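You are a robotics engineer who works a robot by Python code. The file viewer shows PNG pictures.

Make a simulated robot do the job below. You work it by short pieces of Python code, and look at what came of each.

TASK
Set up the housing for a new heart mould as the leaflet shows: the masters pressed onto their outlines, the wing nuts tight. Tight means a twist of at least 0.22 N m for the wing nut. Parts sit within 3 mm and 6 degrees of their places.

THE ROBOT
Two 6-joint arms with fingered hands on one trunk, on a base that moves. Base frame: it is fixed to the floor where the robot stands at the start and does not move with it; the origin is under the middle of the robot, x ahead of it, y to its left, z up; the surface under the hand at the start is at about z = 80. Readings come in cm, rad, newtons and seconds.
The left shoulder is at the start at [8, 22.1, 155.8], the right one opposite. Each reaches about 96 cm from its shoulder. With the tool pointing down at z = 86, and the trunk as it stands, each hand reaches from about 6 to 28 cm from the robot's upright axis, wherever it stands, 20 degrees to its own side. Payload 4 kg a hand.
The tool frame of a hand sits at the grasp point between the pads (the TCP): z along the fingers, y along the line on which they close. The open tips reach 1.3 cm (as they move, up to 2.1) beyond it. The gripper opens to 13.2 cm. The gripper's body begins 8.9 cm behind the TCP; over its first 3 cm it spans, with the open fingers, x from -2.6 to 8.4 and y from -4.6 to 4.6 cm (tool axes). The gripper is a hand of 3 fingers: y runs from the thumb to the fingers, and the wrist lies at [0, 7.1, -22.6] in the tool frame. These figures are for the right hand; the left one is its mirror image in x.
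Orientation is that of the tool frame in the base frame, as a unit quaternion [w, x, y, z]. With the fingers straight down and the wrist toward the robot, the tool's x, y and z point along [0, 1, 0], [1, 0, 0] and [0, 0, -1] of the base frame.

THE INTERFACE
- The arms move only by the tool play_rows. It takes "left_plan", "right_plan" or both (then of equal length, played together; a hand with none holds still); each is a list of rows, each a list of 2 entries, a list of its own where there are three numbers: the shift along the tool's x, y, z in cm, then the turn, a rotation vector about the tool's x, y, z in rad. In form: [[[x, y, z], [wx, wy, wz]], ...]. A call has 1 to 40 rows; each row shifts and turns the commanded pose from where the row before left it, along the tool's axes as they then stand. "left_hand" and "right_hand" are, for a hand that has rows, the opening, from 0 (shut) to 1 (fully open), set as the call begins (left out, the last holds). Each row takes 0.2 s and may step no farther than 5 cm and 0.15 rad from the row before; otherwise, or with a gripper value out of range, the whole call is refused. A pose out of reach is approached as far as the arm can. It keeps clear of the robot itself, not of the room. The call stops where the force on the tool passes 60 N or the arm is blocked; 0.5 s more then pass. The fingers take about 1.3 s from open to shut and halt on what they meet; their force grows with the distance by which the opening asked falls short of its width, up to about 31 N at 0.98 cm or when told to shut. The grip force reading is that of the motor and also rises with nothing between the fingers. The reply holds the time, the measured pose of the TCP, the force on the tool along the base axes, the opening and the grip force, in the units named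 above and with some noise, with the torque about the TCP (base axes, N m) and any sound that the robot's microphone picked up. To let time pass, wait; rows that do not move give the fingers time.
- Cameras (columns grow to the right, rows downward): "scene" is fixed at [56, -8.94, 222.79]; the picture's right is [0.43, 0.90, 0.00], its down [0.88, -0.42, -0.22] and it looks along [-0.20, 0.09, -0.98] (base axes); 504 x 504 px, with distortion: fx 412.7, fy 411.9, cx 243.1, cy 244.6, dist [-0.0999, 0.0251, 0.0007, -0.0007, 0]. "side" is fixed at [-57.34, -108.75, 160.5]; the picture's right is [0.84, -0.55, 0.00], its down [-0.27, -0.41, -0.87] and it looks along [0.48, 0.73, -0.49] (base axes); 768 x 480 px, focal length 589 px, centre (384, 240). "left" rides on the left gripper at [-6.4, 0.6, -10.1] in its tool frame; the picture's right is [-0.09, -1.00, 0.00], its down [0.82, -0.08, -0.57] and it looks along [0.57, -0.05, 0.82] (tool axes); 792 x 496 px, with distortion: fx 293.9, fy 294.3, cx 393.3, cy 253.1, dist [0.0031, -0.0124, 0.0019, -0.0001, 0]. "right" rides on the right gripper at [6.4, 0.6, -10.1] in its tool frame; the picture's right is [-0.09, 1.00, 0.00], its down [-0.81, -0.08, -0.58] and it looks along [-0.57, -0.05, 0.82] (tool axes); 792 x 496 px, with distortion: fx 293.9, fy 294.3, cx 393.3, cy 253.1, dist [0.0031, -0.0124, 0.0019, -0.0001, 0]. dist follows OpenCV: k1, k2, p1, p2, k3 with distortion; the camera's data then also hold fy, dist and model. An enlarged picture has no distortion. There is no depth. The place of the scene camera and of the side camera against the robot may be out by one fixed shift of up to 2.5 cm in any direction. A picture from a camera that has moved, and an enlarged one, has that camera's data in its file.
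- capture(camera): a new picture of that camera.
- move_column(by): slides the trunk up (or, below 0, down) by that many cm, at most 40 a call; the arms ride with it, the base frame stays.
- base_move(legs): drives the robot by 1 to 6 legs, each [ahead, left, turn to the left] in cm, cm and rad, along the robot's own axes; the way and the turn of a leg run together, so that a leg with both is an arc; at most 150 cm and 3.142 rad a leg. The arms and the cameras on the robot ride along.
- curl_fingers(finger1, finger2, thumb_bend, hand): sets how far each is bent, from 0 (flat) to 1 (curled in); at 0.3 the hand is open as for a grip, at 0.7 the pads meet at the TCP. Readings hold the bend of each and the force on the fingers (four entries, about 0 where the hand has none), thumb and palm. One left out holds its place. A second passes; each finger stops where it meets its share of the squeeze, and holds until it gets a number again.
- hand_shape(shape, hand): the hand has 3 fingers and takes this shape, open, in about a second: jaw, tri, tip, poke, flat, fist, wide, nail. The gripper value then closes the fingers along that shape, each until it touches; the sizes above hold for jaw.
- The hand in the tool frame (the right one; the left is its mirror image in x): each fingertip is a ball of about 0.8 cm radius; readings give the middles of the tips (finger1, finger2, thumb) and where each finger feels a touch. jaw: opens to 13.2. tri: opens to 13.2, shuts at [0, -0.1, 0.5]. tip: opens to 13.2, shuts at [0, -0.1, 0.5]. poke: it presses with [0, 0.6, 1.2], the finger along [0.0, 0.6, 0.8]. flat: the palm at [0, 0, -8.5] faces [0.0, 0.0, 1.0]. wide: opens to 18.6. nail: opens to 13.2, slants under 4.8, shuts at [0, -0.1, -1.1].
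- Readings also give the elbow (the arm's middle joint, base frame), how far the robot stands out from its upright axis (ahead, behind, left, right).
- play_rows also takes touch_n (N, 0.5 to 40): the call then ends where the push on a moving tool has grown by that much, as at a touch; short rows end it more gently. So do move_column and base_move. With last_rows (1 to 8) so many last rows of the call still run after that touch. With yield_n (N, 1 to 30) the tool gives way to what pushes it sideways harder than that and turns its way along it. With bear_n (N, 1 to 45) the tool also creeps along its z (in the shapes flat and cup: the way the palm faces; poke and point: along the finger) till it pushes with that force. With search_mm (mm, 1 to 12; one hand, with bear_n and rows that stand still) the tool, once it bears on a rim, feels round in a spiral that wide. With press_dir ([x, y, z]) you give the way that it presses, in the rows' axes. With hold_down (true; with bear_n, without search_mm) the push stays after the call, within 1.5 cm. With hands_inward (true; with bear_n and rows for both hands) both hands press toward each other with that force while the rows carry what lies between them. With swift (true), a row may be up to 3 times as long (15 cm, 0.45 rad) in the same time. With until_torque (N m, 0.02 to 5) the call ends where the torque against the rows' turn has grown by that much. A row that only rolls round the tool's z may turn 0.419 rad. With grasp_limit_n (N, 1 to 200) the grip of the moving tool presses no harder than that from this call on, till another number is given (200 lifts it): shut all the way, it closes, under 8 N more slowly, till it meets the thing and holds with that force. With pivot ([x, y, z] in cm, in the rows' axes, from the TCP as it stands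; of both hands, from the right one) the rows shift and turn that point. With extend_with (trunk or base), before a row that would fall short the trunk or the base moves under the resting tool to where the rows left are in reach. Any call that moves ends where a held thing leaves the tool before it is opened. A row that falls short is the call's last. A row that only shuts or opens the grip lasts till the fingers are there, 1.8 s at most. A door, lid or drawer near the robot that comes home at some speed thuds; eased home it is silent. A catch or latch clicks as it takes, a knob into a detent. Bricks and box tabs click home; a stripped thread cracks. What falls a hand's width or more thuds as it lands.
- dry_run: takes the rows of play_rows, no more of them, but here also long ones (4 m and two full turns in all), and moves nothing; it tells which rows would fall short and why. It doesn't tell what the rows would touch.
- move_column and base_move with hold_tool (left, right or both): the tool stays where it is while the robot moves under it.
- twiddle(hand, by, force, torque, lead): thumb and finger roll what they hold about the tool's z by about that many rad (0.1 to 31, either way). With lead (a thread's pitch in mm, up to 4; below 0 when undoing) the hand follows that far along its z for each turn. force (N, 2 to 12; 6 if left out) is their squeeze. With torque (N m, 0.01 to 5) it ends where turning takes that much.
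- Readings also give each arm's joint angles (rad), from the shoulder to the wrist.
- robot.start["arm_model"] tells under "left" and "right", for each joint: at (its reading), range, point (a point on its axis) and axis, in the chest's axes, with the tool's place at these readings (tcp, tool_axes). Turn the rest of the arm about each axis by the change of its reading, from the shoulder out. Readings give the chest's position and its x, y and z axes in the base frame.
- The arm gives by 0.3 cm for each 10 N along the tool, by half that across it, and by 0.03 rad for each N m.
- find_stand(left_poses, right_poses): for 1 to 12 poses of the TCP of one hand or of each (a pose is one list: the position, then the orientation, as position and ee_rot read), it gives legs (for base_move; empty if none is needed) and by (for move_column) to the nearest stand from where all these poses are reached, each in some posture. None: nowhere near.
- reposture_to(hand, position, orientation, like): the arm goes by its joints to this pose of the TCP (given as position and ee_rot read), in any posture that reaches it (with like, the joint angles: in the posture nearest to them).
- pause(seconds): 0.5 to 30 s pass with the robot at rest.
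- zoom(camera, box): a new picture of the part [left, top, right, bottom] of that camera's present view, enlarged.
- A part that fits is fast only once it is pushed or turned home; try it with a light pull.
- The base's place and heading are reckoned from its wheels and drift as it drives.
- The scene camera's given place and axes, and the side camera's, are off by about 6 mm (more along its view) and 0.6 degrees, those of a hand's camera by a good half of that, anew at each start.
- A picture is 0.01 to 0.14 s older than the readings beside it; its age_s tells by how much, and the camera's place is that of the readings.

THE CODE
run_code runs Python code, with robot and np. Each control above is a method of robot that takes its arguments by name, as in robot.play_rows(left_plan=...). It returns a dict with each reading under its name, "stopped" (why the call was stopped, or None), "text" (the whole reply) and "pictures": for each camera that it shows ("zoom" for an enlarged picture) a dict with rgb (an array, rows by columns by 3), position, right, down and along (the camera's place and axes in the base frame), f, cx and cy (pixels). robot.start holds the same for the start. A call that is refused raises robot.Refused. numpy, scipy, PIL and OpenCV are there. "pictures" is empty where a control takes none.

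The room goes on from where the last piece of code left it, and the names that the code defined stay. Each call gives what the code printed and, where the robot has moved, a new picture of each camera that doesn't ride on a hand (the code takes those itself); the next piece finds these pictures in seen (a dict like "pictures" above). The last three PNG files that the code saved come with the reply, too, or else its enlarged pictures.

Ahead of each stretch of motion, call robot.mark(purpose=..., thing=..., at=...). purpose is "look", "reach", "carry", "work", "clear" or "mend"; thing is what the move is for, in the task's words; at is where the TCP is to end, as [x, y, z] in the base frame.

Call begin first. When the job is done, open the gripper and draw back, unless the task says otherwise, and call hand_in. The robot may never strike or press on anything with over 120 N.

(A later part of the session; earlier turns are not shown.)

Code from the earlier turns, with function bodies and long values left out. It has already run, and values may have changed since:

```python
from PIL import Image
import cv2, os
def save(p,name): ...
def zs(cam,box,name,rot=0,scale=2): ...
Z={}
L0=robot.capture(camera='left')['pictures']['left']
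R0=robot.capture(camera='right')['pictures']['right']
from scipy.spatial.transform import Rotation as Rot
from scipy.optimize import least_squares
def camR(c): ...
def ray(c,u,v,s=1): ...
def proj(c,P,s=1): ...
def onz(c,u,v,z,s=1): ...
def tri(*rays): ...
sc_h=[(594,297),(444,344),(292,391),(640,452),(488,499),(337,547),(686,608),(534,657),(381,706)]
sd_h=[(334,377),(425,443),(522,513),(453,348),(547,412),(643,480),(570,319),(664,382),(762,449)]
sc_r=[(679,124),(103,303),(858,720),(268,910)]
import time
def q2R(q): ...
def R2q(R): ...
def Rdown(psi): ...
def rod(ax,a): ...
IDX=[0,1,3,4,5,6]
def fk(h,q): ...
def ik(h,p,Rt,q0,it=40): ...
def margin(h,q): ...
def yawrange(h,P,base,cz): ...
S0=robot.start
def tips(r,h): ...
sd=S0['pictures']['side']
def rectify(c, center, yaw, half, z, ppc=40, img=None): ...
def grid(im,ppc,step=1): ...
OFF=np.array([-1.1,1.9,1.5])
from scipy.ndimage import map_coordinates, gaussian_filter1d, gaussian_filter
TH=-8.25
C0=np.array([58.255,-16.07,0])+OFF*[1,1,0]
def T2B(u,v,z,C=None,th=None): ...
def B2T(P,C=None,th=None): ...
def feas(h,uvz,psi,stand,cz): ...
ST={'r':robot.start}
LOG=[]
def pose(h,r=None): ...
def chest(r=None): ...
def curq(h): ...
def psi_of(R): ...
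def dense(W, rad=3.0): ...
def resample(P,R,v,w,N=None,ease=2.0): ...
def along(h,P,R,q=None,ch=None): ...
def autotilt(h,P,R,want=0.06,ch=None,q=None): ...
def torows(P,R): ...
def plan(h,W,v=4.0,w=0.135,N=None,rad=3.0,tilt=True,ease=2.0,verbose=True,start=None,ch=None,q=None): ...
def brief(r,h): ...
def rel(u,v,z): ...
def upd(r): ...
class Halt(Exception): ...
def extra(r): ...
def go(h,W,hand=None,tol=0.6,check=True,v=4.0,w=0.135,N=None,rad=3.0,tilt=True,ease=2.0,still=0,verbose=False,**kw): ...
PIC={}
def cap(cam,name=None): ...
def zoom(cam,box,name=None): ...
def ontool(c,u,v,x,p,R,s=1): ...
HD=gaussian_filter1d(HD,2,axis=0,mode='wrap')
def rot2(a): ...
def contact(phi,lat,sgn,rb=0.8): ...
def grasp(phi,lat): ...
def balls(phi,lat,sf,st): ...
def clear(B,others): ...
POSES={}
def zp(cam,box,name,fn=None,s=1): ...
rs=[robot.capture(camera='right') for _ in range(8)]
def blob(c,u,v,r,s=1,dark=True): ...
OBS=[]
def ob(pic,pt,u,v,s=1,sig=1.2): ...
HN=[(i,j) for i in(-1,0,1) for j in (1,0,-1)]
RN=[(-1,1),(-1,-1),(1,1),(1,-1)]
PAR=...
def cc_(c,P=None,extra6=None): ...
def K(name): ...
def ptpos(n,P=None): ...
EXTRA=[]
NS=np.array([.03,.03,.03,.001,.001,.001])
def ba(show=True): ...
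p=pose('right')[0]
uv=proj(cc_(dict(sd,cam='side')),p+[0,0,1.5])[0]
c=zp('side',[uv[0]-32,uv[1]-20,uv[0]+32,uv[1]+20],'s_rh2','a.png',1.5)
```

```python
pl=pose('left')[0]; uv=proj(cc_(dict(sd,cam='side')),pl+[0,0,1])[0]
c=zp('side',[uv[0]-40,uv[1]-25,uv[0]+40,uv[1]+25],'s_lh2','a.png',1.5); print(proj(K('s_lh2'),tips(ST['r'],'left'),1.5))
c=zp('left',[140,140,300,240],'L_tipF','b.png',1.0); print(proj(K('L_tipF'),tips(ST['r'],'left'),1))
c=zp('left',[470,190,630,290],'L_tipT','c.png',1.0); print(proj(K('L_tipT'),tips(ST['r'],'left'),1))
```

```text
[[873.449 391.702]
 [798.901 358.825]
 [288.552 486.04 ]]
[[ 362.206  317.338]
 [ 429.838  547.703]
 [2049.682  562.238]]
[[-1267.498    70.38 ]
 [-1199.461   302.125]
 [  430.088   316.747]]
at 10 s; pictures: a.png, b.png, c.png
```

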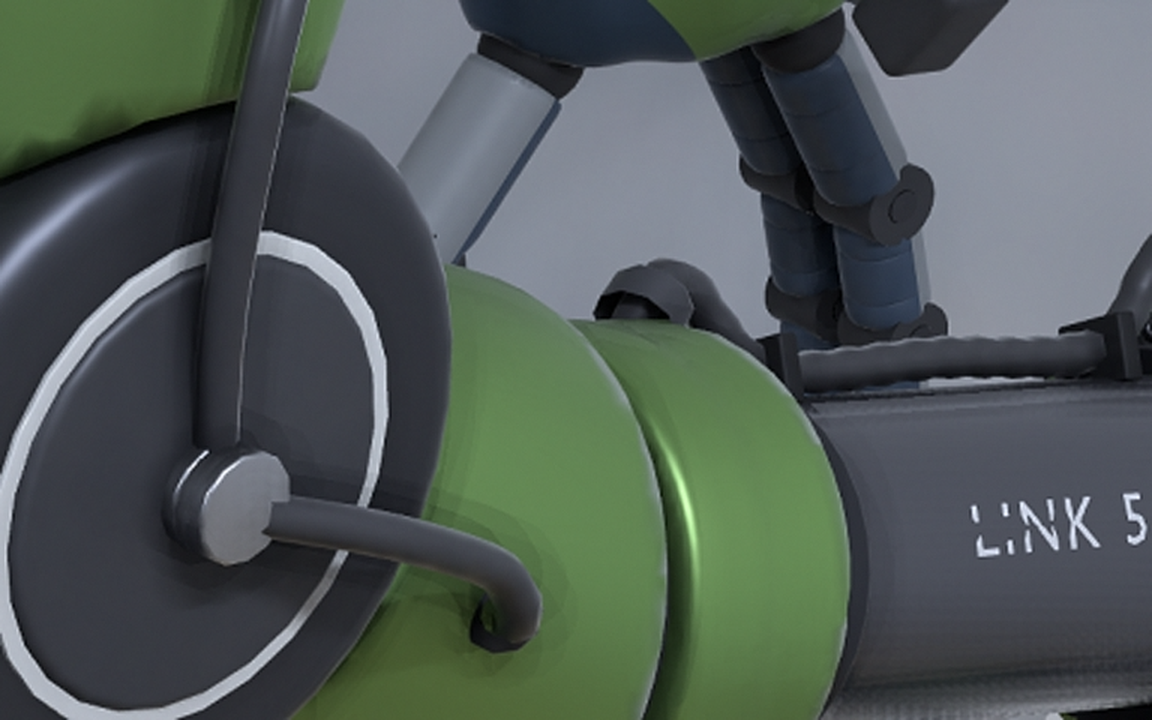

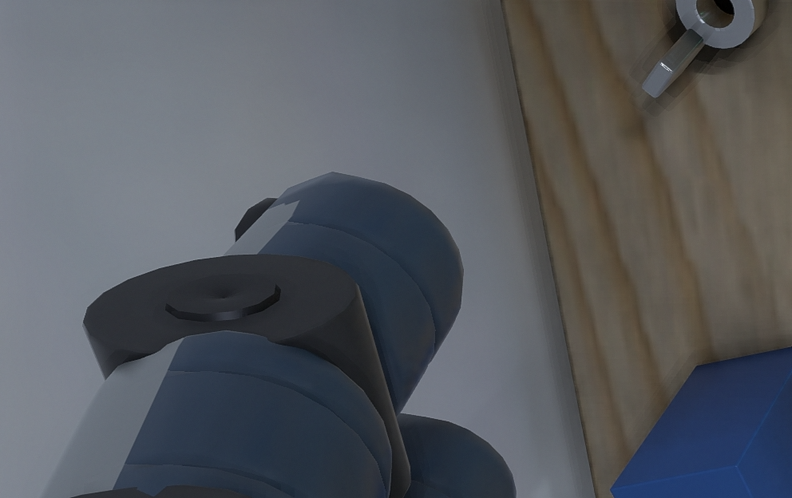

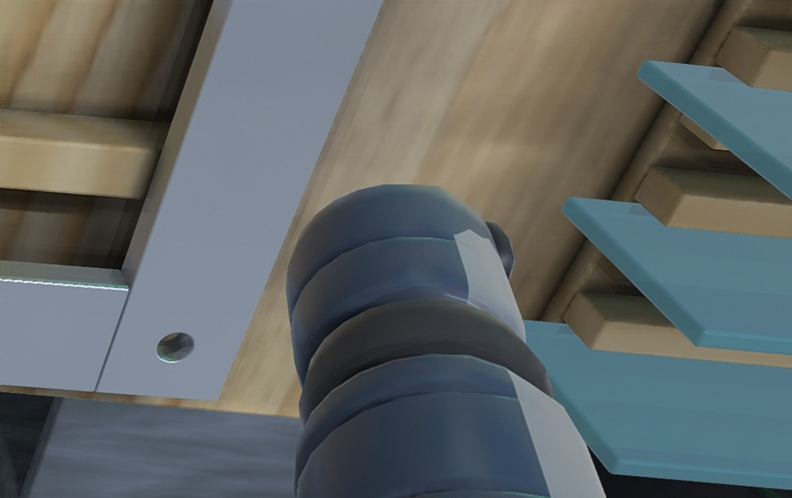

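```python
PAR['vis']=np.zeros(2)
def tipres(pic,h,r,k,u,v,s,sig):
    p,R=pose(h,r); t=np.array(r[h+'_fingertips'][k]); 
    def f(P):
        tt=t+[0,-np.sign(t[1])*P['vis'][0],P['vis'][1]]
        return (proj(cc_(PIC[pic],P,P.get('n_'+pic)),p+R@tt,s)[0]-[u,v])/sig
    EXTRA.append(f)
EXTRA.append(lambda P:P['vis']/0.1)
r=ST['r']
tipres('Rb0_tips','right',r,0,826,313,1.5,10); tipres('Rb0_tips','right',r,1,821,556,1.5,10); tipres('Rb0_tips','right',r,2,155,485,1.5,10)
tipres('s_rh2','right',r,0,466,447,1.5,5)
tipres('L_tipF','left',r,0,352,280,1,12); tipres('L_tipT','left',r,2,397,292,1,12)
ob('L_tipT',('fh',-1,1),175,347,1,1.5)
ba(); print([f(PAR).round(1) for f in EXTRA[3:]])
def edgefit(c,P3,Nn,search=6,pol=0,chan=None):
    # for model points P3 (with outward neighbour points Nn) find the strongest edge along the image normal
    g=gaussian_filter((c['rgb'].astype(float).mean(2) if chan is None else chan),0.8); a=proj(c,P3); b=proj(c,Nn); n=b-a; n/=np.linalg.norm(n,axis=1)[:,None]
    t=np.arange(-search,search+0.01,0.25); S=a[:,None]+n[:,None]*t[None,:,None]
    v=map_coordinates(g,[S[...,1],S[...,0]],order=1,mode='nearest'); d=np.gradient(v,axis=1); d=np.abs(d) if pol==0 else d*pol
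    i=d.argmax(1); return a+n*t[i][:,None],n,d.max(1)*4
def fitheart(c,ctr,z,yaw0,img=None):
    from scipy.optimize import minimize
    rgb=c['rgb'].astype(float); g=gaussian_filter(np.clip(rgb[...,2],60,150),0.8)
    Hn=HD[::4]; T=np.roll(Hn,-1,0)-np.roll(Hn,1,0); Nn=np.c_[T[:,1],-T[:,0]]; Nn/=np.linalg.norm(Nn,axis=1)[:,None]
    def sc(x):
        Rz=rot2(x[2]); o=0
        for k,sg in((-0.08,1),(0.08,-1)):
            Q=np.c_[(Hn+Nn*k)@Rz.T+x[:2],np.full(len(Hn),z)]; uv=proj(c,Q); o+=sg*map_coordinates(g,[uv[:,1],uv[:,0]],order=1).mean()
        return -o
    x0=np.r_[ctr[:2],yaw0]; s=minimize(sc,x0,method='Nelder-Mead',options=dict(initial_simplex=x0+np.vstack([np.zeros(3),np.diag([.1,.1,5])]),xatol=1e-3,fatol=1e-3)); return s.x
yaw0={(1,1):110,(1,0):114,(1,-1):110,(0,1):114,(0,0):83,(0,-1):111,(-1,1):100,(-1,0):77,(-1,-1):63}
HY={}
for n,y in yaw0.items():
    ctr=ptpos(('bhole',)+n); x=fitheart(K('hearts'),ctr,ctr[2]+0.85,y+TH); HY[n]=x[2]; print(n,ctr,x[:2]-ctr[:2],round(x[2],1))
def draw(c,curves,fn,s=1.5,col=(255,0,0)):
    im=cv2.resize(c['rgb'],None,fx=s,fy=s,interpolation=cv2.INTER_CUBIC)
    for P in curves:
        for u,v in proj(c,P,s):
            if abs(u)<5000 and abs(v)<5000: cv2.circle(im,(int(round(u)),int(round(v))),1,col,-1)
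    Image.fromarray(im).save(fn)
def heart3(ctr,yaw,z,step=4): return np.c_[HD[::step]@rot2(yaw).T+np.array(ctr[:2]),np.full(len(HD[::step]),z)]
draw(K('Rb0_board'),[heart3(ptpos(('bhole',)+n),HY[n],PAR['board'][2]+dz) for n in HY for dz in (0,0.85)],'a.png')
draw(K('s_hearts'),[heart3(ptpos(('bhole',)+n),HY[n],PAR['board'][2]+dz) for n in HY for dz in (0,0.85)],'b.png')
```

```text
shift [ 0.087  2.022 -0.258] +- [0.456 0.488 0.49 ]
scene [ 0.024 -0.296 -0.284  0.003 -0.003  0.008] +- [0.403 0.403 0.481 0.003 0.003 0.002]
side [ 0.216  0.095  0.529  0.007  0.001 -0.   ] +- [0.395 0.391 0.555 0.001 0.002 0.002]
left [ 0.247  0.079 -0.693 -0.003  0.001  0.001] +- [0.101 0.105 0.134 0.004 0.004 0.003]
right [ 0.6   -0.076 -0.575  0.004 -0.    -0.007] +- [0.073 0.09  0.126 0.004 0.003 0.003]
plate [ 57.606 -14.443  81.472  -8.635   4.489   8.173   7.114] +- [0.066 0.059 0.126 0.122 0.008 0.019 0.034]
board [ 48.893 -40.694  81.441  -8.801   7.433] +- [0.072 0.062 0.128 0.152 0.021]
frame [80.214  9.747 82.06  -7.709  8.173] +- [0.088 0.1   0.143 0.156 0.019]
tabR [ 55.862 -25.881  80.603] +- [0.075 0.063 0.142]
nut1 [53.134  2.947 80.841] +- [0.102 0.098 0.152]
nut2 [62.187  4.553 80.829] +- [0.101 0.099 0.154]
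post2 [76.66  -2.988 84.893] +- [0.105 0.101 0.153]
post4 [95.4   14.645 84.87 ] +- [0.13  0.14  0.175]
post1 [ 63.232 -33.364  84.945] +- [0.09  0.072 0.139]
vis [0.037 0.057] +- [0.047 0.098]
{'L_tipT': 0.4, 'Lframe': 0.6, 'Rb0_board': 0.2, 'Rb0_plate': 0.5, 'Rb0_tips': 0.2, 'frame': 0.2, 'hearts': 0.3, 'plate': 0.3, 's_frame': 0.3, 's_hearts': 0.3, 's_plate': 0.5, 's_walls': 0.2, 'walls': 0.3}
[array([ 0.4, -0.6]), array([0.2, 1.1]), array([0.1, 1.1]), array([-1. , -0.5]), array([ 0.8, -0.3]), array([ 0. , -0.9])]
(1, 1) [ 54.029 -36.935  81.441] [-0.051  0.016] 100.6
(1, 0) [ 53.34  -41.382  81.441] [-0.05   0.027] 107.2
(1, -1) [ 52.652 -45.829  81.441] [-0.037  0.034] 102.5
(0, 1) [ 49.582 -36.247  81.441] [-0.056  0.001] 108.6
(0, 0) [ 48.893 -40.694  81.441] [0.012 0.015] 67.5
(0, -1) [ 48.205 -45.141  81.441] [-0.039  0.   ] 104.5
(-1, 1) [ 45.135 -35.558  81.441] [-0.037 -0.016] 91.1
(-1, 0) [ 44.446 -40.005  81.441] [-0.001 -0.041] 62.3
(-1, -1) [ 43.758 -44.452  81.441] [-0.027 -0.068] 47.0
at 10 s; pictures: a.png, b.png
```

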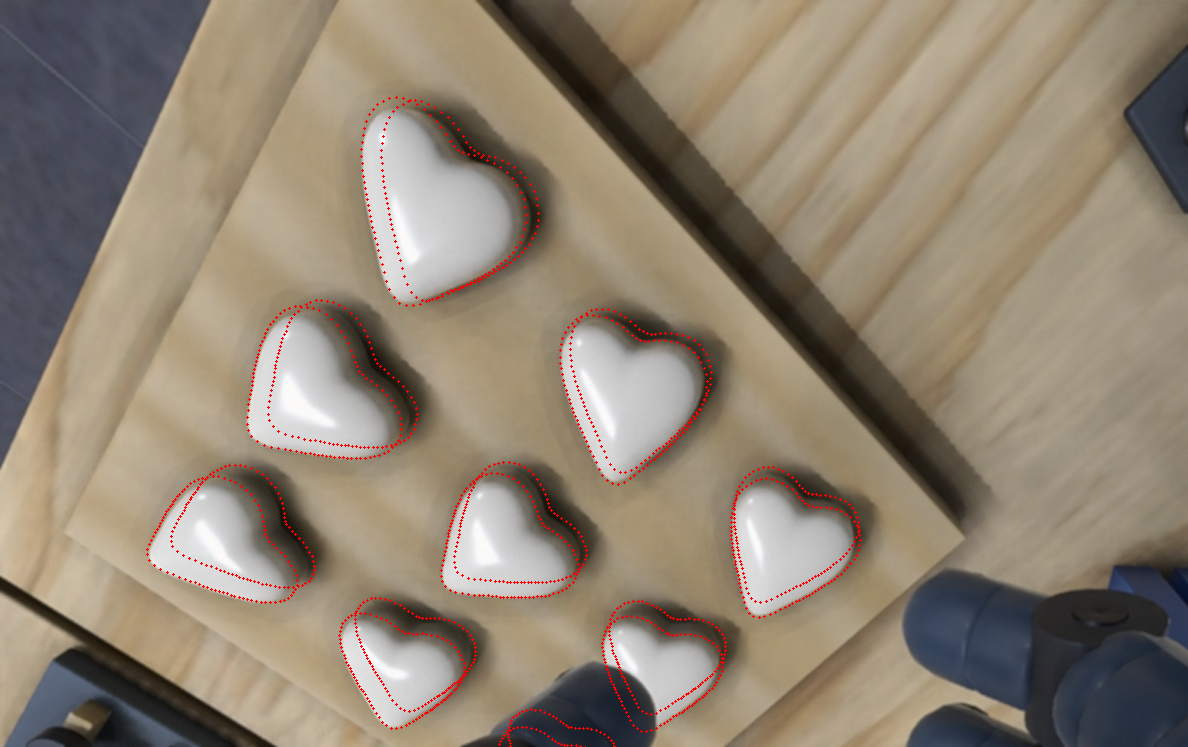

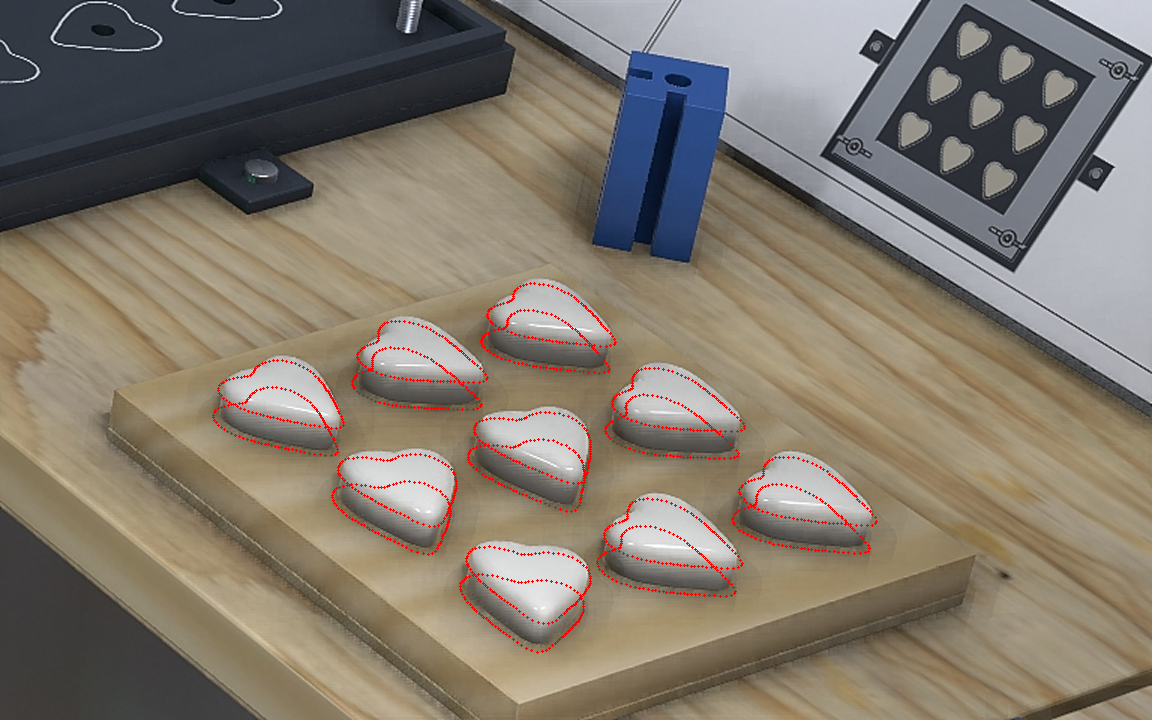

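```python
HOUT=HD.copy()
T=np.roll(HOUT,-3,0)-np.roll(HOUT,3,0); Nn=np.c_[T[:,1],-T[:,0]]; Nn/=np.linalg.norm(Nn,axis=1)[:,None]
HD=HOUT-0.09*Nn
for phi in (-60,-64,-68):
    for lat in (0,0.05,0.1,0.15,0.2):
        cs,mu=grasp(phi,lat); print(phi,lat,np.round([k[0] for k in cs],2),mu)
PHI=-64; 
lats=np.arange(0,0.3,0.01); LAT=lats[np.argmin([abs(contact(PHI,l+1.2,1)[0]-contact(PHI,l-1.2,1)[0]) for l in lats])]
SF=contact(PHI,LAT+1.2,1)[0]; STH=contact(PHI,LAT,-1)[0]; print(LAT,SF,STH)
ORDER=[(1,1),(1,0),(1,-1),(0,1),(0,0),(0,-1),(-1,1),(-1,0),(-1,-1)]
for k,n in enumerate(ORDER):
    ctr=ptpos(('bhole',)+n)[:2]; B=balls(PHI,LAT,SF+0.45,STH+0.45)@rot2(HY[n]).T+ctr
    oth=[(*ptpos(('bhole',)+m)[:2],HY[m]) for m in ORDER[k+1:]]
    B2=balls(PHI,LAT,SF+0.3,STH+0.3)+np.array(n)*4.5
    print(n,'board',clear(B,oth).round(2),'plate',clear(B2,[(m[0]*4.5,m[1]*4.5,0) for m in ORDER[:k]]).round(2))
# rods in the tool frame at the corner places
for n in [(1,-1),(-1,1),(1,1),(-1,-1)]:
    d=np.array(n)*(8.2-4.5); print(n,'rod tool x,y',(d@rot2(PHI)[:,1]-LAT).round(2),(d@rot2(PHI)[:,0]).round(2))
def heartgrip(ctr,yaw,h):
    R=Rdown(yaw+PHI); return np.array(ctr)+R[:,0]*LAT+R[:,1]*((SF-STH)/2+0.055)+[0,0,1.28+h],R
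n=ORDER[0]; pg,Rg=heartgrip(ptpos(('bhole',)+n),HY[n],0)
robot.mark(purpose='reach',thing='first master',at=pg.round(1).tolist())
r=go('right',[(pg+[0,0,1.6],Rg)],hand=3.0/13.2,v=2.5)
print(pg,r['right_fingertips'])
zp('right',[290,140,500,272],'Rb1_tips','a.png',1.5); zp('right',[100,0,600,313],'Rb1_wide','b.png',1.5)
draw(K('Rb1_tips'),[heart3(ptpos(('bhole',)+m),HY[m],PAR['board'][2]+dz) for m in HY for dz in (0,0.85)]+[tips(r,'right')],'a.png')
zp('side',[570,258,650,308],'s_b1','c.png',1.5)
```

```text
-60 0 [1.93 1.65 1.9 ] 0.1
-60 0.05 [1.87 1.71 1.9 ] 0.1
-60 0.1 [1.81 1.76 1.9 ] 0.1
-60 0.15 [1.74 1.81 1.9 ] 0.2
-60 0.2 [1.66 1.86 1.9 ] 0.2
-64 0 [1.98 1.58 1.9 ] 0.2
-64 0.05 [1.93 1.65 1.91] 0.2
-64 0.1 [1.88 1.71 1.91] 0.2
-64 0.15 [1.82 1.76 1.92] 0.2
-64 0.2 [1.75 1.81 1.92] 0.2
-68 0 [2.03 1.55 1.92] 0.3
-68 0.05 [1.98 1.6  1.93] 0.3
-68 0.1 [1.93 1.65 1.94] 0.3
-68 0.15 [1.88 1.7  1.94] 0.2
-68 0.2 [1.82 1.76 1.94] 0.2
0.17 1.7892736273164824 1.9188869954978167
(1, 1) board [3.56 3.46 1.01] plate [9. 9. 9.]
(1, 0) board [3.07 3.66 1.1 ] plate [3.84 4.68 0.62]
(1, -1) board [3.3  4.84 1.15] plate [3.84 4.68 0.62]
(0, 1) board [3.09 4.   0.73] plate [0.51 2.71 3.35]
(0, 0) board [ 4.21  2.26 -0.03] plate [0.51 2.71 0.62]
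(0, -1) board [3.16 4.43 1.13] plate [0.51 2.8  0.62]
(-1, 1) board [4.86 3.46 1.44] plate [0.51 2.71 3.35]
(-1, 0) board [4.28 2.42 2.61] plate [0.51 2.71 0.62]
(-1, -1) board [9. 9. 9.] plate [0.51 2.8  0.62]
(1, -1) rod tool x,y 1.53 4.95
(-1, 1) rod tool x,y -1.87 -4.95
(1, 1) rod tool x,y 4.78 -1.7
(-1, -1) rod tool x,y -5.12 1.7
t=11.1 right p=[ 53.71 -36.97  84.24] psi=37.02 zax=[0.004 0.003] F=[-0.1, -0.2, -0.4] T=[-0.03, 0.0, 0.01] w=3.04 g=0.1 cz=158.44 stop=None
    ["right joints allow a turn about the tool's z of: [3.84, -2.094]"]
[ 53.92  -36.805  82.721] [[1.25, 2.34, 0.49], [-1.21, 2.24, 0.47], [-0.03, -2.41, 0.42]]
at 11 s; pictures: scene, side, b.png, a.png, c.png
```

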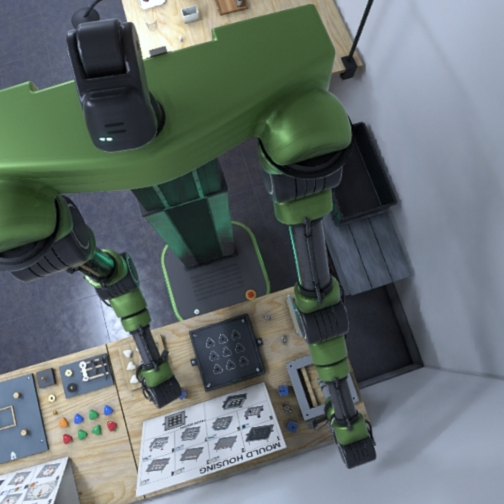

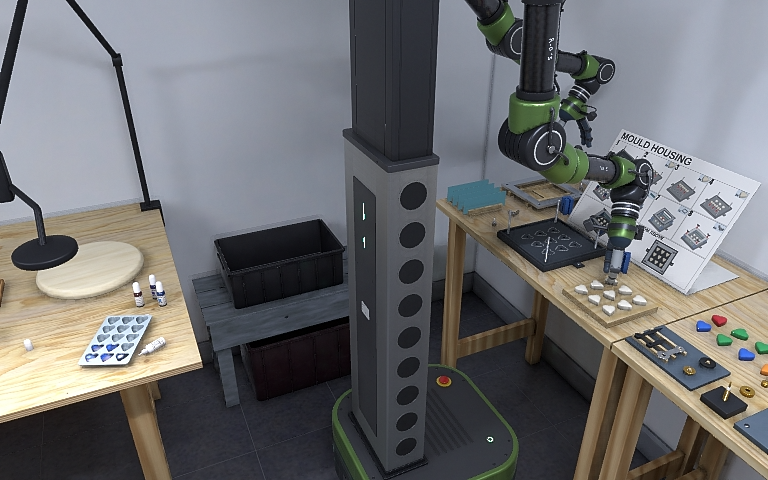

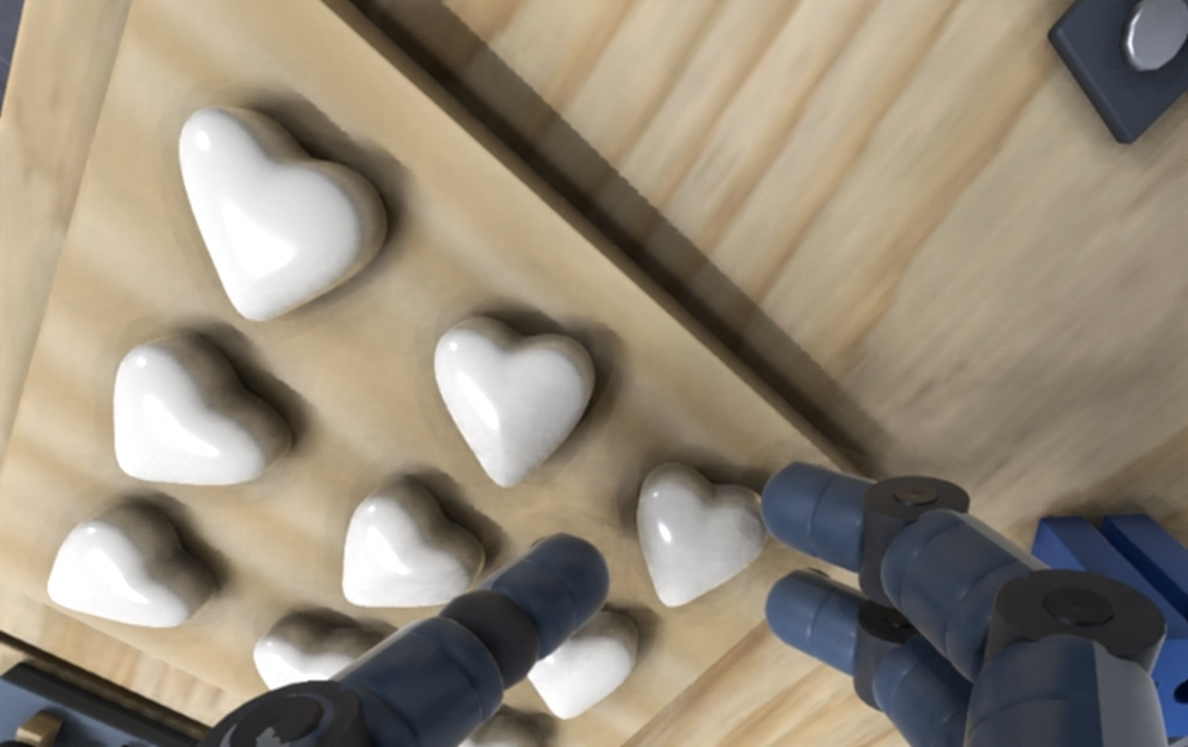

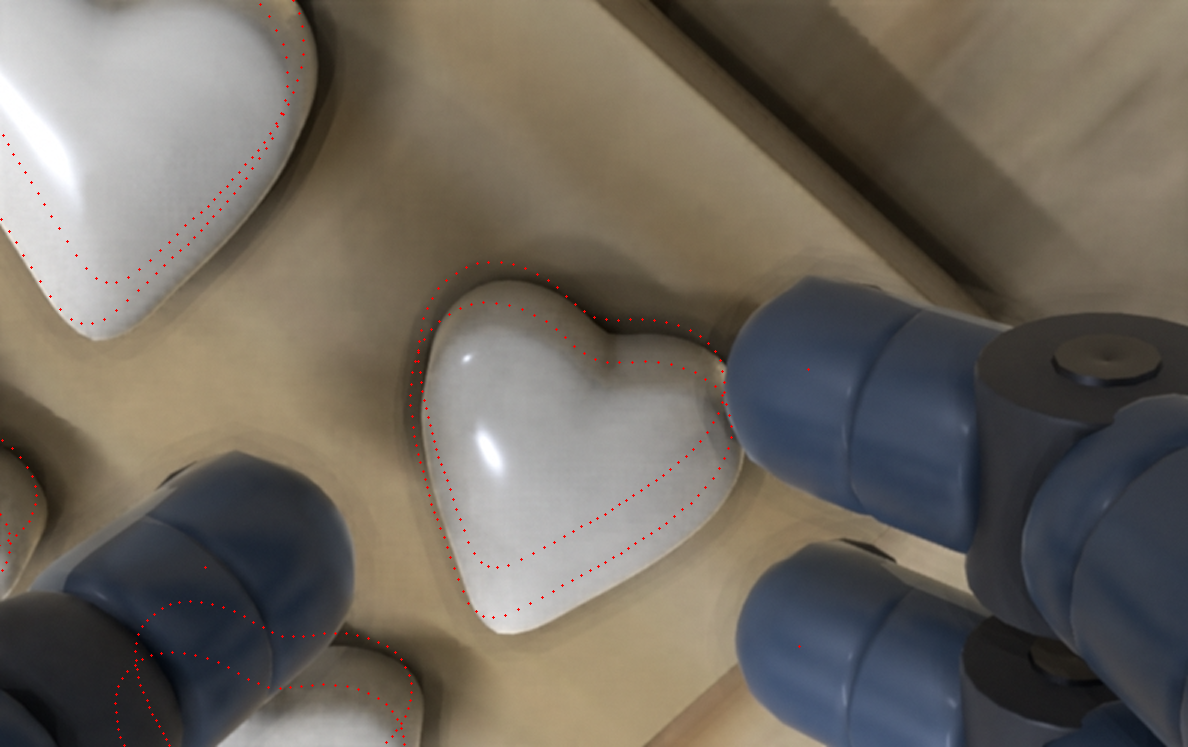

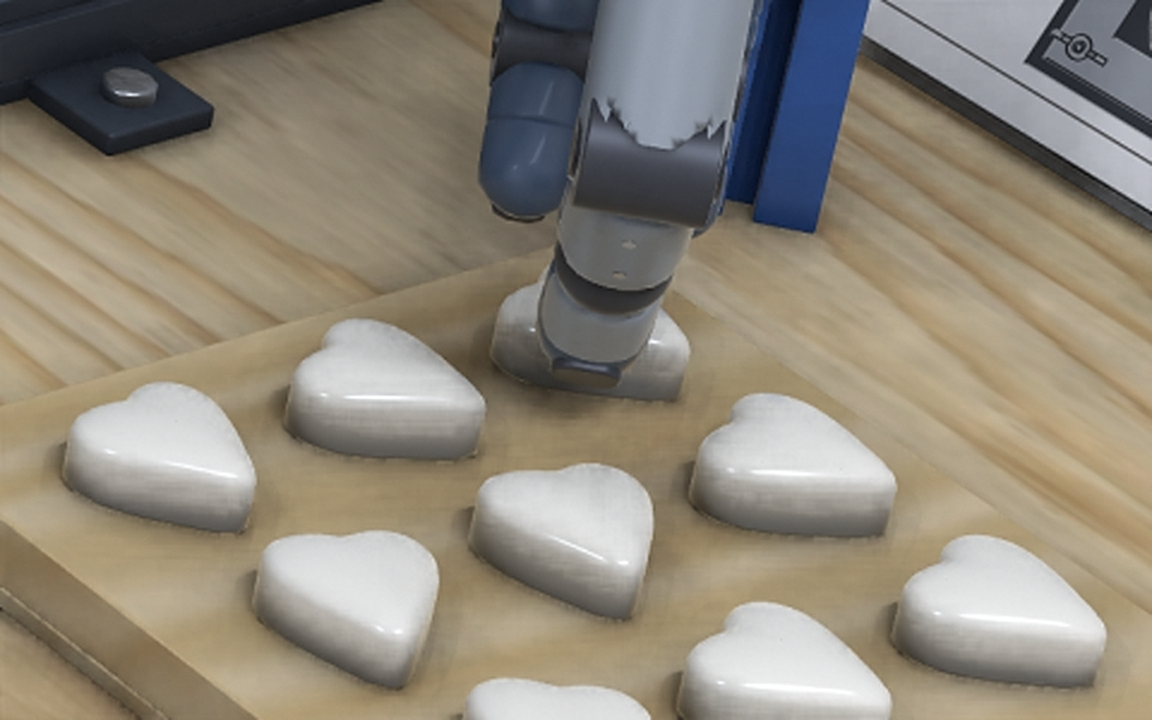

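```python
def rel_cam(c,p,R): return R.T@(np.array(c['position'])-p), R.T@camR(c)
for nm,ps in [('Rb0',POSES['Rb0']),('Rb0_tips',POSES['Rb0_tips']),('Rb1_tips',POSES['Rb1_tips']),('Lframe',POSES['Lframe']),('L_tipT',POSES['L_tipT'])]:
    t,M=rel_cam(PIC[nm],*ps); print(nm,PIC[nm]['position'],t,M[:,2],M[:,0])
for c,h in((R0,'right'),(L0,'left')):
    t,M=rel_cam(c,*pose(h,S0)); print(h,t,M[:,2],M[:,0])
for r in LOG:
    cp,cR=chest(r); out=[]
    for h in('left','right'):
        p,R,_,_=fk(h,np.array(r[h+'_joint angles'])[IDX]); out.append(cp+cR@p-r[h+'_position'])
    print(r['t'],r['left_position'],r['left_ee_rot'],r['chest position'],r['chest axes'][2],out)
c1=cap('right');c2=cap('left'); print(c1['position'],c2['position'])
```

```text
Rb0 [ 49.97 -31.63 100.13] [  6.377   0.285 -10.054] [-0.572 -0.054  0.818] [-0.092  0.996  0.001]
Rb0_tips [ 49.97 -31.63 100.13] [  6.377   0.285 -10.054] [-0.572 -0.054  0.818] [-0.092  0.996  0.001]
Rb1_tips [ 50.33 -31.57  94.43] [  6.346   0.599 -10.187] [-0.573 -0.054  0.818] [-0.092  0.996  0.002]
Lframe [ 84.01  -0.09 106.69] [ -6.713   0.603 -10.009] [ 0.574 -0.051  0.817] [-0.092 -0.996  0.002]
L_tipT [ 84.05   0.14 106.74] [ -6.48    0.611 -10.059] [ 0.574 -0.05   0.817] [-0.09  -0.996  0.002]
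right [  6.369   0.501 -10.113] [-0.573 -0.053  0.818] [-0.093  0.996 -0.001]
left [ -6.407   0.495 -10.028] [ 0.573 -0.054  0.818] [-0.091 -0.996 -0.002]
0.9 [60.01, 21.97, 96.87] [-0.001, 0.707, 0.708, 0.0] [0.45, -0.19, 158.42] [0.0025, -0.0011, 1.0] [array([-0.197,  0.106,  0.261]), array([-0.287,  0.079,  0.164])]
2.4 [60.09, 22.12, 96.83] [0.005, 0.707, 0.707, 0.008] [0.5, -0.18, 158.41] [0.0028, -0.0011, 1.0] [array([-0.231,  0.013,  0.158]), array([-0.218,  0.131,  0.377])]
5.0 [84.72, 6.3, 96.72] [0.006, 0.755, 0.656, 0.007] [22.64, -7.2, 158.41] [0.0042, -0.0024, 1.0] [array([-0.136,  0.256,  0.286]), array([-0.218, -0.044,  0.275])]
5.9 [84.61, 6.52, 96.96] [0.006, 0.755, 0.656, 0.007] [22.42, -7.03, 158.42] [0.0028, -0.0016, 1.0] [array([-0.349,  0.193,  0.016]), array([-0.188,  0.218,  0.337])]
9.7 [84.52, 6.63, 96.68] [0.006, 0.755, 0.656, 0.006] [22.38, -6.88, 158.44] [0.0024, -0.0004, 1.0] [array([-0.266,  0.156,  0.237]), array([-0.272, -0.016,  0.252])]
11.1 [84.53, 6.62, 96.68] [0.006, 0.755, 0.656, 0.006] [22.39, -6.88, 158.44] [0.0025, -0.0004, 1.0] [array([-0.204,  0.157,  0.283]), array([-0.302,  0.124,  0.173])]
[ 50.33 -31.57  94.43] [ 84.06   0.14 106.74]
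at 11 s; pictures: none, as the robot has not moved
```

```python
r=upd(robot.pause(seconds=0.5)); brief(r,'right'); brief(r,'left')
CT={}
for h in('left','right'):
    c=cap(h); CT[h]=rel_cam(c,*pose(h,r)); print(h,CT[h][0],CT[h][1].round(4))
def toolpose(c):
    t,M=CT[c['cam']]; R=camR(c)@M.T; return np.array(c['position'])-R@t,R
NOW={}
def settle(h,wait=0.6):
    prev=None
    for _ in range(6):
        time.sleep(wait); c=cap(h); p,R=toolpose(c)
        if prev is not None and np.linalg.norm(p-prev)<0.025: break
        prev=p; wait=0.25
    NOW[h]=(p,R); return p,R
def pose(h,r=None):
    if r is None and h in NOW: return NOW[h]
    r=r or ST['r']; return np.array(r[h+'_position'],float),q2R(r[h+'_ee_rot'])
def upd(r):
    ST['r']=r; NOW.clear(); LOG.append({k:v for k,v in r.items() if k!='pictures'}); return r
t0=time.time(); print(settle('right'),time.time()-t0)
zp('right',[290,140,500,272],'Rb1_tips'); zp('right',[100,0,600,313],'Rb1_wide','b.png',1.5); zp('side',[570,258,650,308],'s_b1','c.png',1.5)
draw(K('Rb1_tips'),[heart3(ptpos(('bhole',)+m),HY[m],PAR['board'][2]+dz) for m in HY for dz in (0,0.85)]+[tips(r,'right')],'a.png')
print(PIC['Rb1_tips']['position'],proj(K('Rb1_tips'),tips(r,'right'),1.5),proj(K('s_b1'),tips(r,'right'),1.5))
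```

```text
t=11.6 right p=[ 53.73 -36.99  84.31] psi=37.02 zax=[0.004 0.003] F=[-0.1, -0.1, 0.4] T=[-0.03, 0.03, 0.01] w=3.04 g=0.1 cz=158.44 stop=None
t=11.6 left p=[84.51  6.63 96.68] psi=-8.03 zax=[ 0.017 -0.001] F=[0.3, 0.0, -0.1] T=[0.01, -0.02, -0.03] w=13.2 g=0.0 cz=158.44 stop=None
left [ -6.479   0.621 -10.049] [[-0.09   0.814  0.574]
 [-0.996 -0.075 -0.05 ]
 [ 0.002 -0.576  0.817]]
right [  6.563   0.561 -10.078] [[-0.093 -0.815 -0.572]
 [ 0.996 -0.076 -0.054]
 [ 0.001 -0.574  0.819]]
(array([ 53.73, -36.99,  84.31]), array([[-0.602,  0.798,  0.004],
       [ 0.798,  0.602,  0.003],
       [-0.   ,  0.004, -1.   ]])) 2.3717634677886963
[ 50.19 -31.44  94.39] [[814.42  403.073]
 [805.088 675.952]
 [212.602 599.409]] [[525.807 164.973]
 [680.257 193.497]
 [600.496 321.931]]
at 12 s; pictures: scene, side, b.png, c.png, a.png
```

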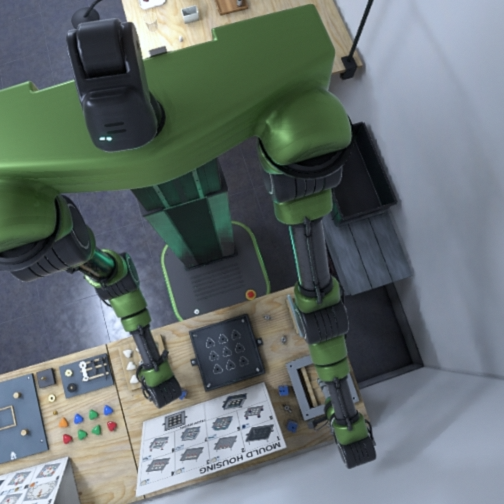

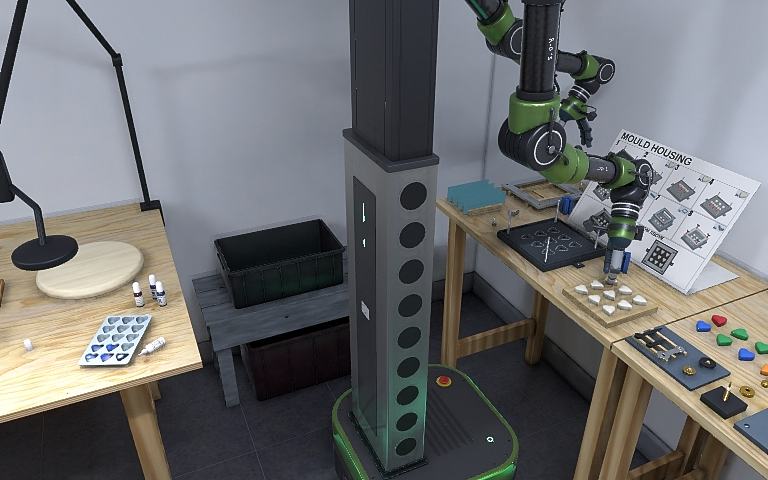

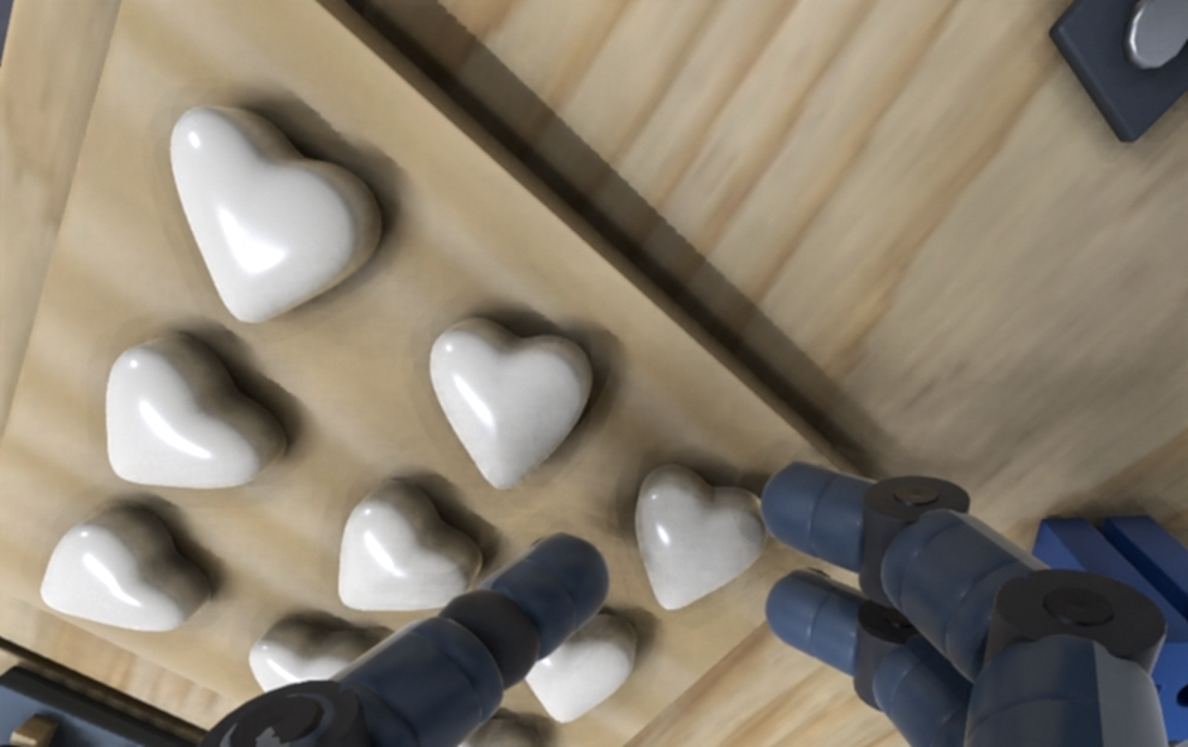

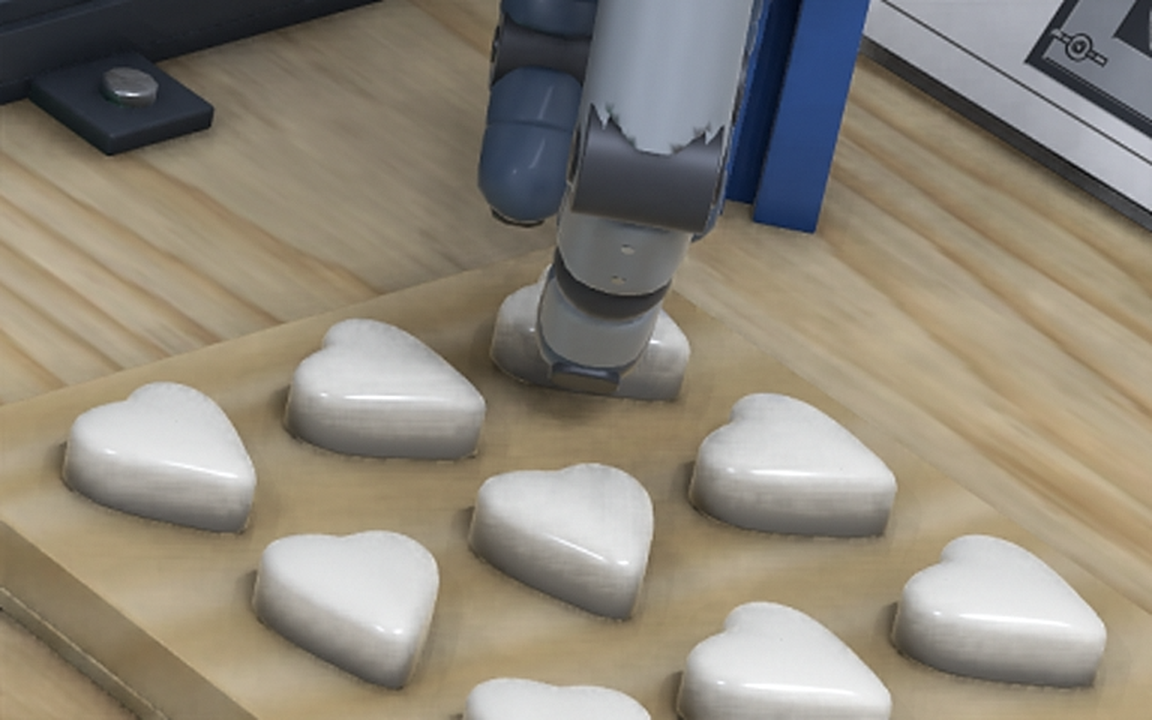

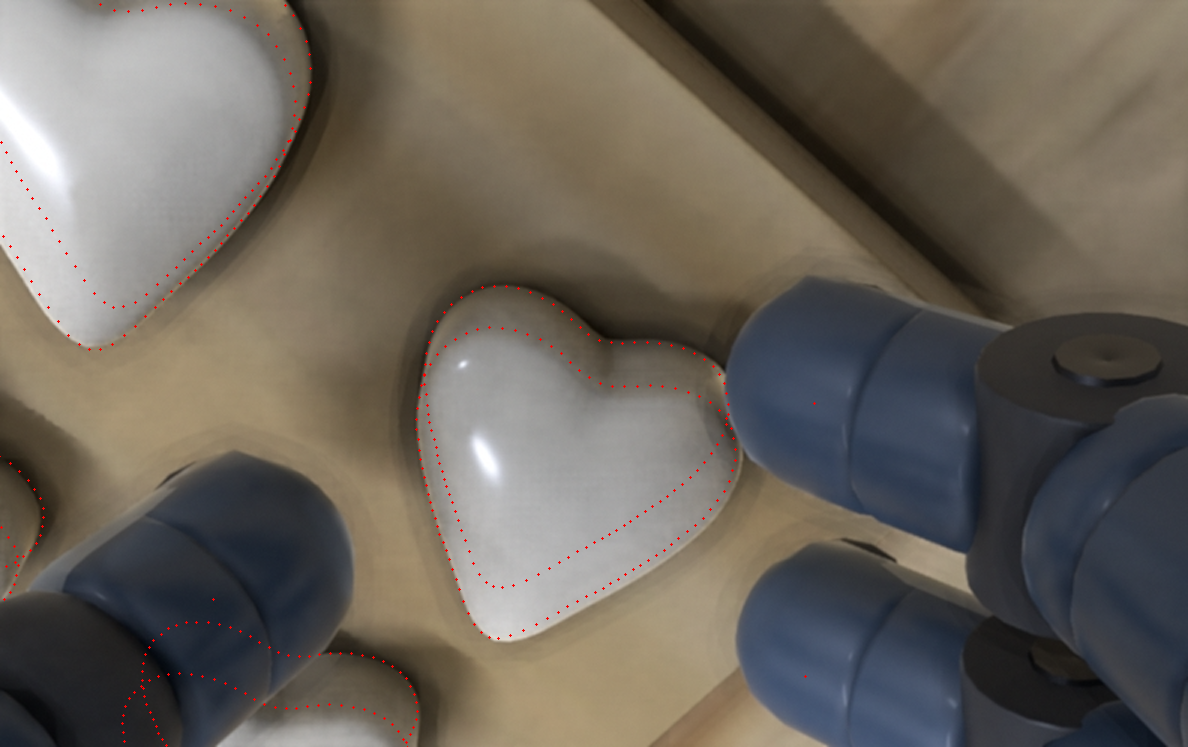

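```python
Mr=np.array([[-0.0925,-0.8146,-0.5725],[0.9957,-0.0756,-0.0535],[0.0003,-0.575,0.818]]); U,_,V=np.linalg.svd(Mr); Mr=U@V
Ml=np.array([[-0.0915,0.8143,0.573],[-0.9958,-0.0755,-0.052],[0.001,-0.5754,0.8178]]); U,_,V=np.linalg.svd(Ml); Ml=U@V
CT={'right':(np.array([6.42,0.57,-10.09]),Mr),'left':(np.array([-6.42,0.57,-10.09]),Ml)}
def intool(c,P=None):
    d=dict(c); t,M=CT[c['cam']]; d.update(position=t,right=M[:,0],down=M[:,1],along=M[:,2]); return cc_(d,P)
def gk(name):
    c=PIC[name]; return 'n_'+c['cam']+'%.1f,%.1f,%.1f'%tuple(c['position']) if c['cam'] in('left','right') else 'none'
def K(name,P=None): return cc_(PIC[name],P,(P or PAR).get(gk(name)))
for k in [k for k in PAR if k.startswith('n_')]: del PAR[k]
NS=np.array([.08,.08,.08,.0015,.0015,.0015])
def ba(show=True):
    for o in OBS:
        if PIC[o[0]]['cam'] in('left','right') and gk(o[0]) not in PAR: PAR[gk(o[0])]=np.zeros(6)
        if isinstance(o[1],str) and o[1] not in PAR:
            PAR[o[1]]=tri(*[ray(K(x[0]),x[2],x[3]) for x in OBS if x[1]==o[1]])[0]
    keys=list(PAR); sz=[len(PAR[k]) for k in keys]; x0=np.concatenate([PAR[k] for k in keys]); pics=sorted({o[0] for o in OBS})
    grp={p:[o for o in OBS if o[0]==p] for p in pics}
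    def un(x): return dict(zip(keys,np.split(x,np.cumsum(sz)[:-1])))
    def res(x,split=False):
        P=un(x); out=[]
        for p in pics:
            g=grp[p]; uv=proj(K(p,P),[ptpos(o[1],P) for o in g]); out.append(((uv-[o[2:4] for o in g])/np.array([o[4] for o in g])[:,None]).ravel())
        if split: return out
        out+=[P['shift']/2.0]+[P[k]/[.45,.45,.8,.008,.008,.008] for k in('scene','side')]+[P[k]/[.3,.3,.4,.005,.005,.005] for k in('left','right')]
        out+=[P[k]/NS for k in keys if k.startswith('n_')]+[np.atleast_1d(f(P)) for f in EXTRA]
        return np.concatenate(out)
    s=least_squares(res,x0,loss='soft_l1',f_scale=2.5,x_scale='jac',max_nfev=25); PAR.update(un(s.x))
    sdv=un(np.sqrt(np.diag(np.linalg.pinv(s.jac.T@s.jac))))
    if show:
        for k in keys:
            if k in('scene','side','left','right','plate','board','frame','vis','shift'): print(k,PAR[k].round(4),'+-',sdv[k].round(3))
        print({p:round(float(np.sqrt((e**2).mean())),1) for p,e in zip(pics,res(s.x,True))})
    return sdv
del EXTRA[3:]
def tipcam(pic,t,u,v,s,sig):
    t=np.array(t)
    EXTRA.append(lambda P:(proj(intool(PIC[pic],P),t+[0,-np.sign(t[1])*P['vis'][0],P['vis'][1]],s)[0]-[u,v])/sig)
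def tipfix(pic,p,R,t,u,v,s,sig):
    t=np.array(t)
    EXTRA.append(lambda P:(proj(K(pic,P),p+R@(t+[0,-np.sign(t[1])*P['vis'][0],P['vis'][1]]),s)[0]-[u,v])/sig)
for t,uv in zip([(1.2,2.72,.48),(-1.2,2.72,.48),(0,-2.83,.4)],[(826,313),(821,556),(155,485)]): tipcam('Rb0_tips',t,*uv,1.5,12)
for t,uv in zip([(1.2,2.29,.48),(-1.2,2.29,.48),(0,-2.4,.4)],[(836,388),(838,640),(247,560)]): tipcam('Rb1_tips',t,*uv,1.5,12)
tipcam('L_tipF',(-1.2,7.39,.48),352,280,1,14); tipcam('L_tipT',(0,-7.5,.4),397,292,1,14)
tipfix('s_rh2',np.array([53.73,-36.8,90.03]),POSES['Rb0'][1],(1.2,2.72,.48),466,447,1.5,8)
Rnow=q2R(ST['r']['right_ee_rot']); pnow=np.array([53.71,-36.96,84.29])
tipfix('s_b1',pnow,Rnow,(1.2,2.29,.48),528,172,1.5,6); tipfix('s_b1',pnow,Rnow,(0,-2.4,.4),590,333,1.5,8)
OBS[:]=[o for o in OBS if o[0]!='Lframe']
ob('Rb1_wide','tabR',1161,30,1.5,3)
EXTRA.append(lambda P:(P['plate'][5]-8.2)/0.02); EXTRA.append(lambda P:(P['board'][4]-7.5)/0.05)
ba(); print([f(PAR).round(1) for f in EXTRA[3:]])
draw(K('Rb1_tips'),[heart3(ptpos(('bhole',)+m),HY[m],PAR['board'][2]+dz) for m in HY for dz in (0,0.85)],'a.png')
CMD={'right':(pnow,Rnow),'left':pose('left',ST['r'])}
n=ORDER[0]; pg,Rg=heartgrip(ptpos(('bhole',)+n),HY[n],0); print(pg, pg-pnow)
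```

```text
shift [-0.383  2.041 -0.104] +- [0.46  0.495 0.494]
scene [ 0.037 -0.168 -0.555  0.001 -0.001  0.011] +- [0.402 0.399 0.489 0.003 0.003 0.003]
side [0.06  0.156 0.472 0.008 0.004 0.001] +- [0.395 0.396 0.548 0.002 0.002 0.002]
left [ 0.212 -0.011 -0.655 -0.003  0.002  0.002] +- [0.115 0.116 0.168 0.005 0.005 0.005]
right [ 0.347 -0.017 -0.611  0.003 -0.001 -0.003] +- [0.059 0.084 0.136 0.004 0.003 0.003]
plate [ 57.539 -14.512  81.558  -8.834   4.498   8.195   7.125] +- [0.085 0.071 0.131 0.161 0.007 0.014 0.033]
board [ 48.714 -40.794  81.499  -8.986   7.449] +- [0.087 0.065 0.132 0.181 0.018]
frame [80.277  9.656 82.185 -7.868  8.196] +- [0.121 0.127 0.153 0.199 0.016]
vis [0.02  0.052] +- [0.042 0.097]
{'L_tipT': 0.2, 'Rb0_board': 0.4, 'Rb0_plate': 0.5, 'Rb0_tips': 0.2, 'Rb1_wide': 0.4, 'frame': 0.2, 'hearts': 0.4, 'plate': 0.2, 's_frame': 0.2, 's_hearts': 0.4, 's_plate': 0.5, 's_walls': 0.2, 'walls': 0.2}
[array([ 0.1, -0.8]), array([0.2, 0.2]), array([0.1, 0.7]), array([ 0. , -0.8]), array([-0.1,  0.3]), array([-0.2,  0.7]), array([-0.2, -0.4]), array([ 0.2, -0.5]), array([-0.8,  1. ]), array([-0.4, -0.6]), array([ 0.7, -1.6]), np.float64(-0.3), np.float64(-1.0)]
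[ 53.752 -36.921  82.779] [ 0.042  0.039 -1.511]
at 12 s; pictures: a.png
```

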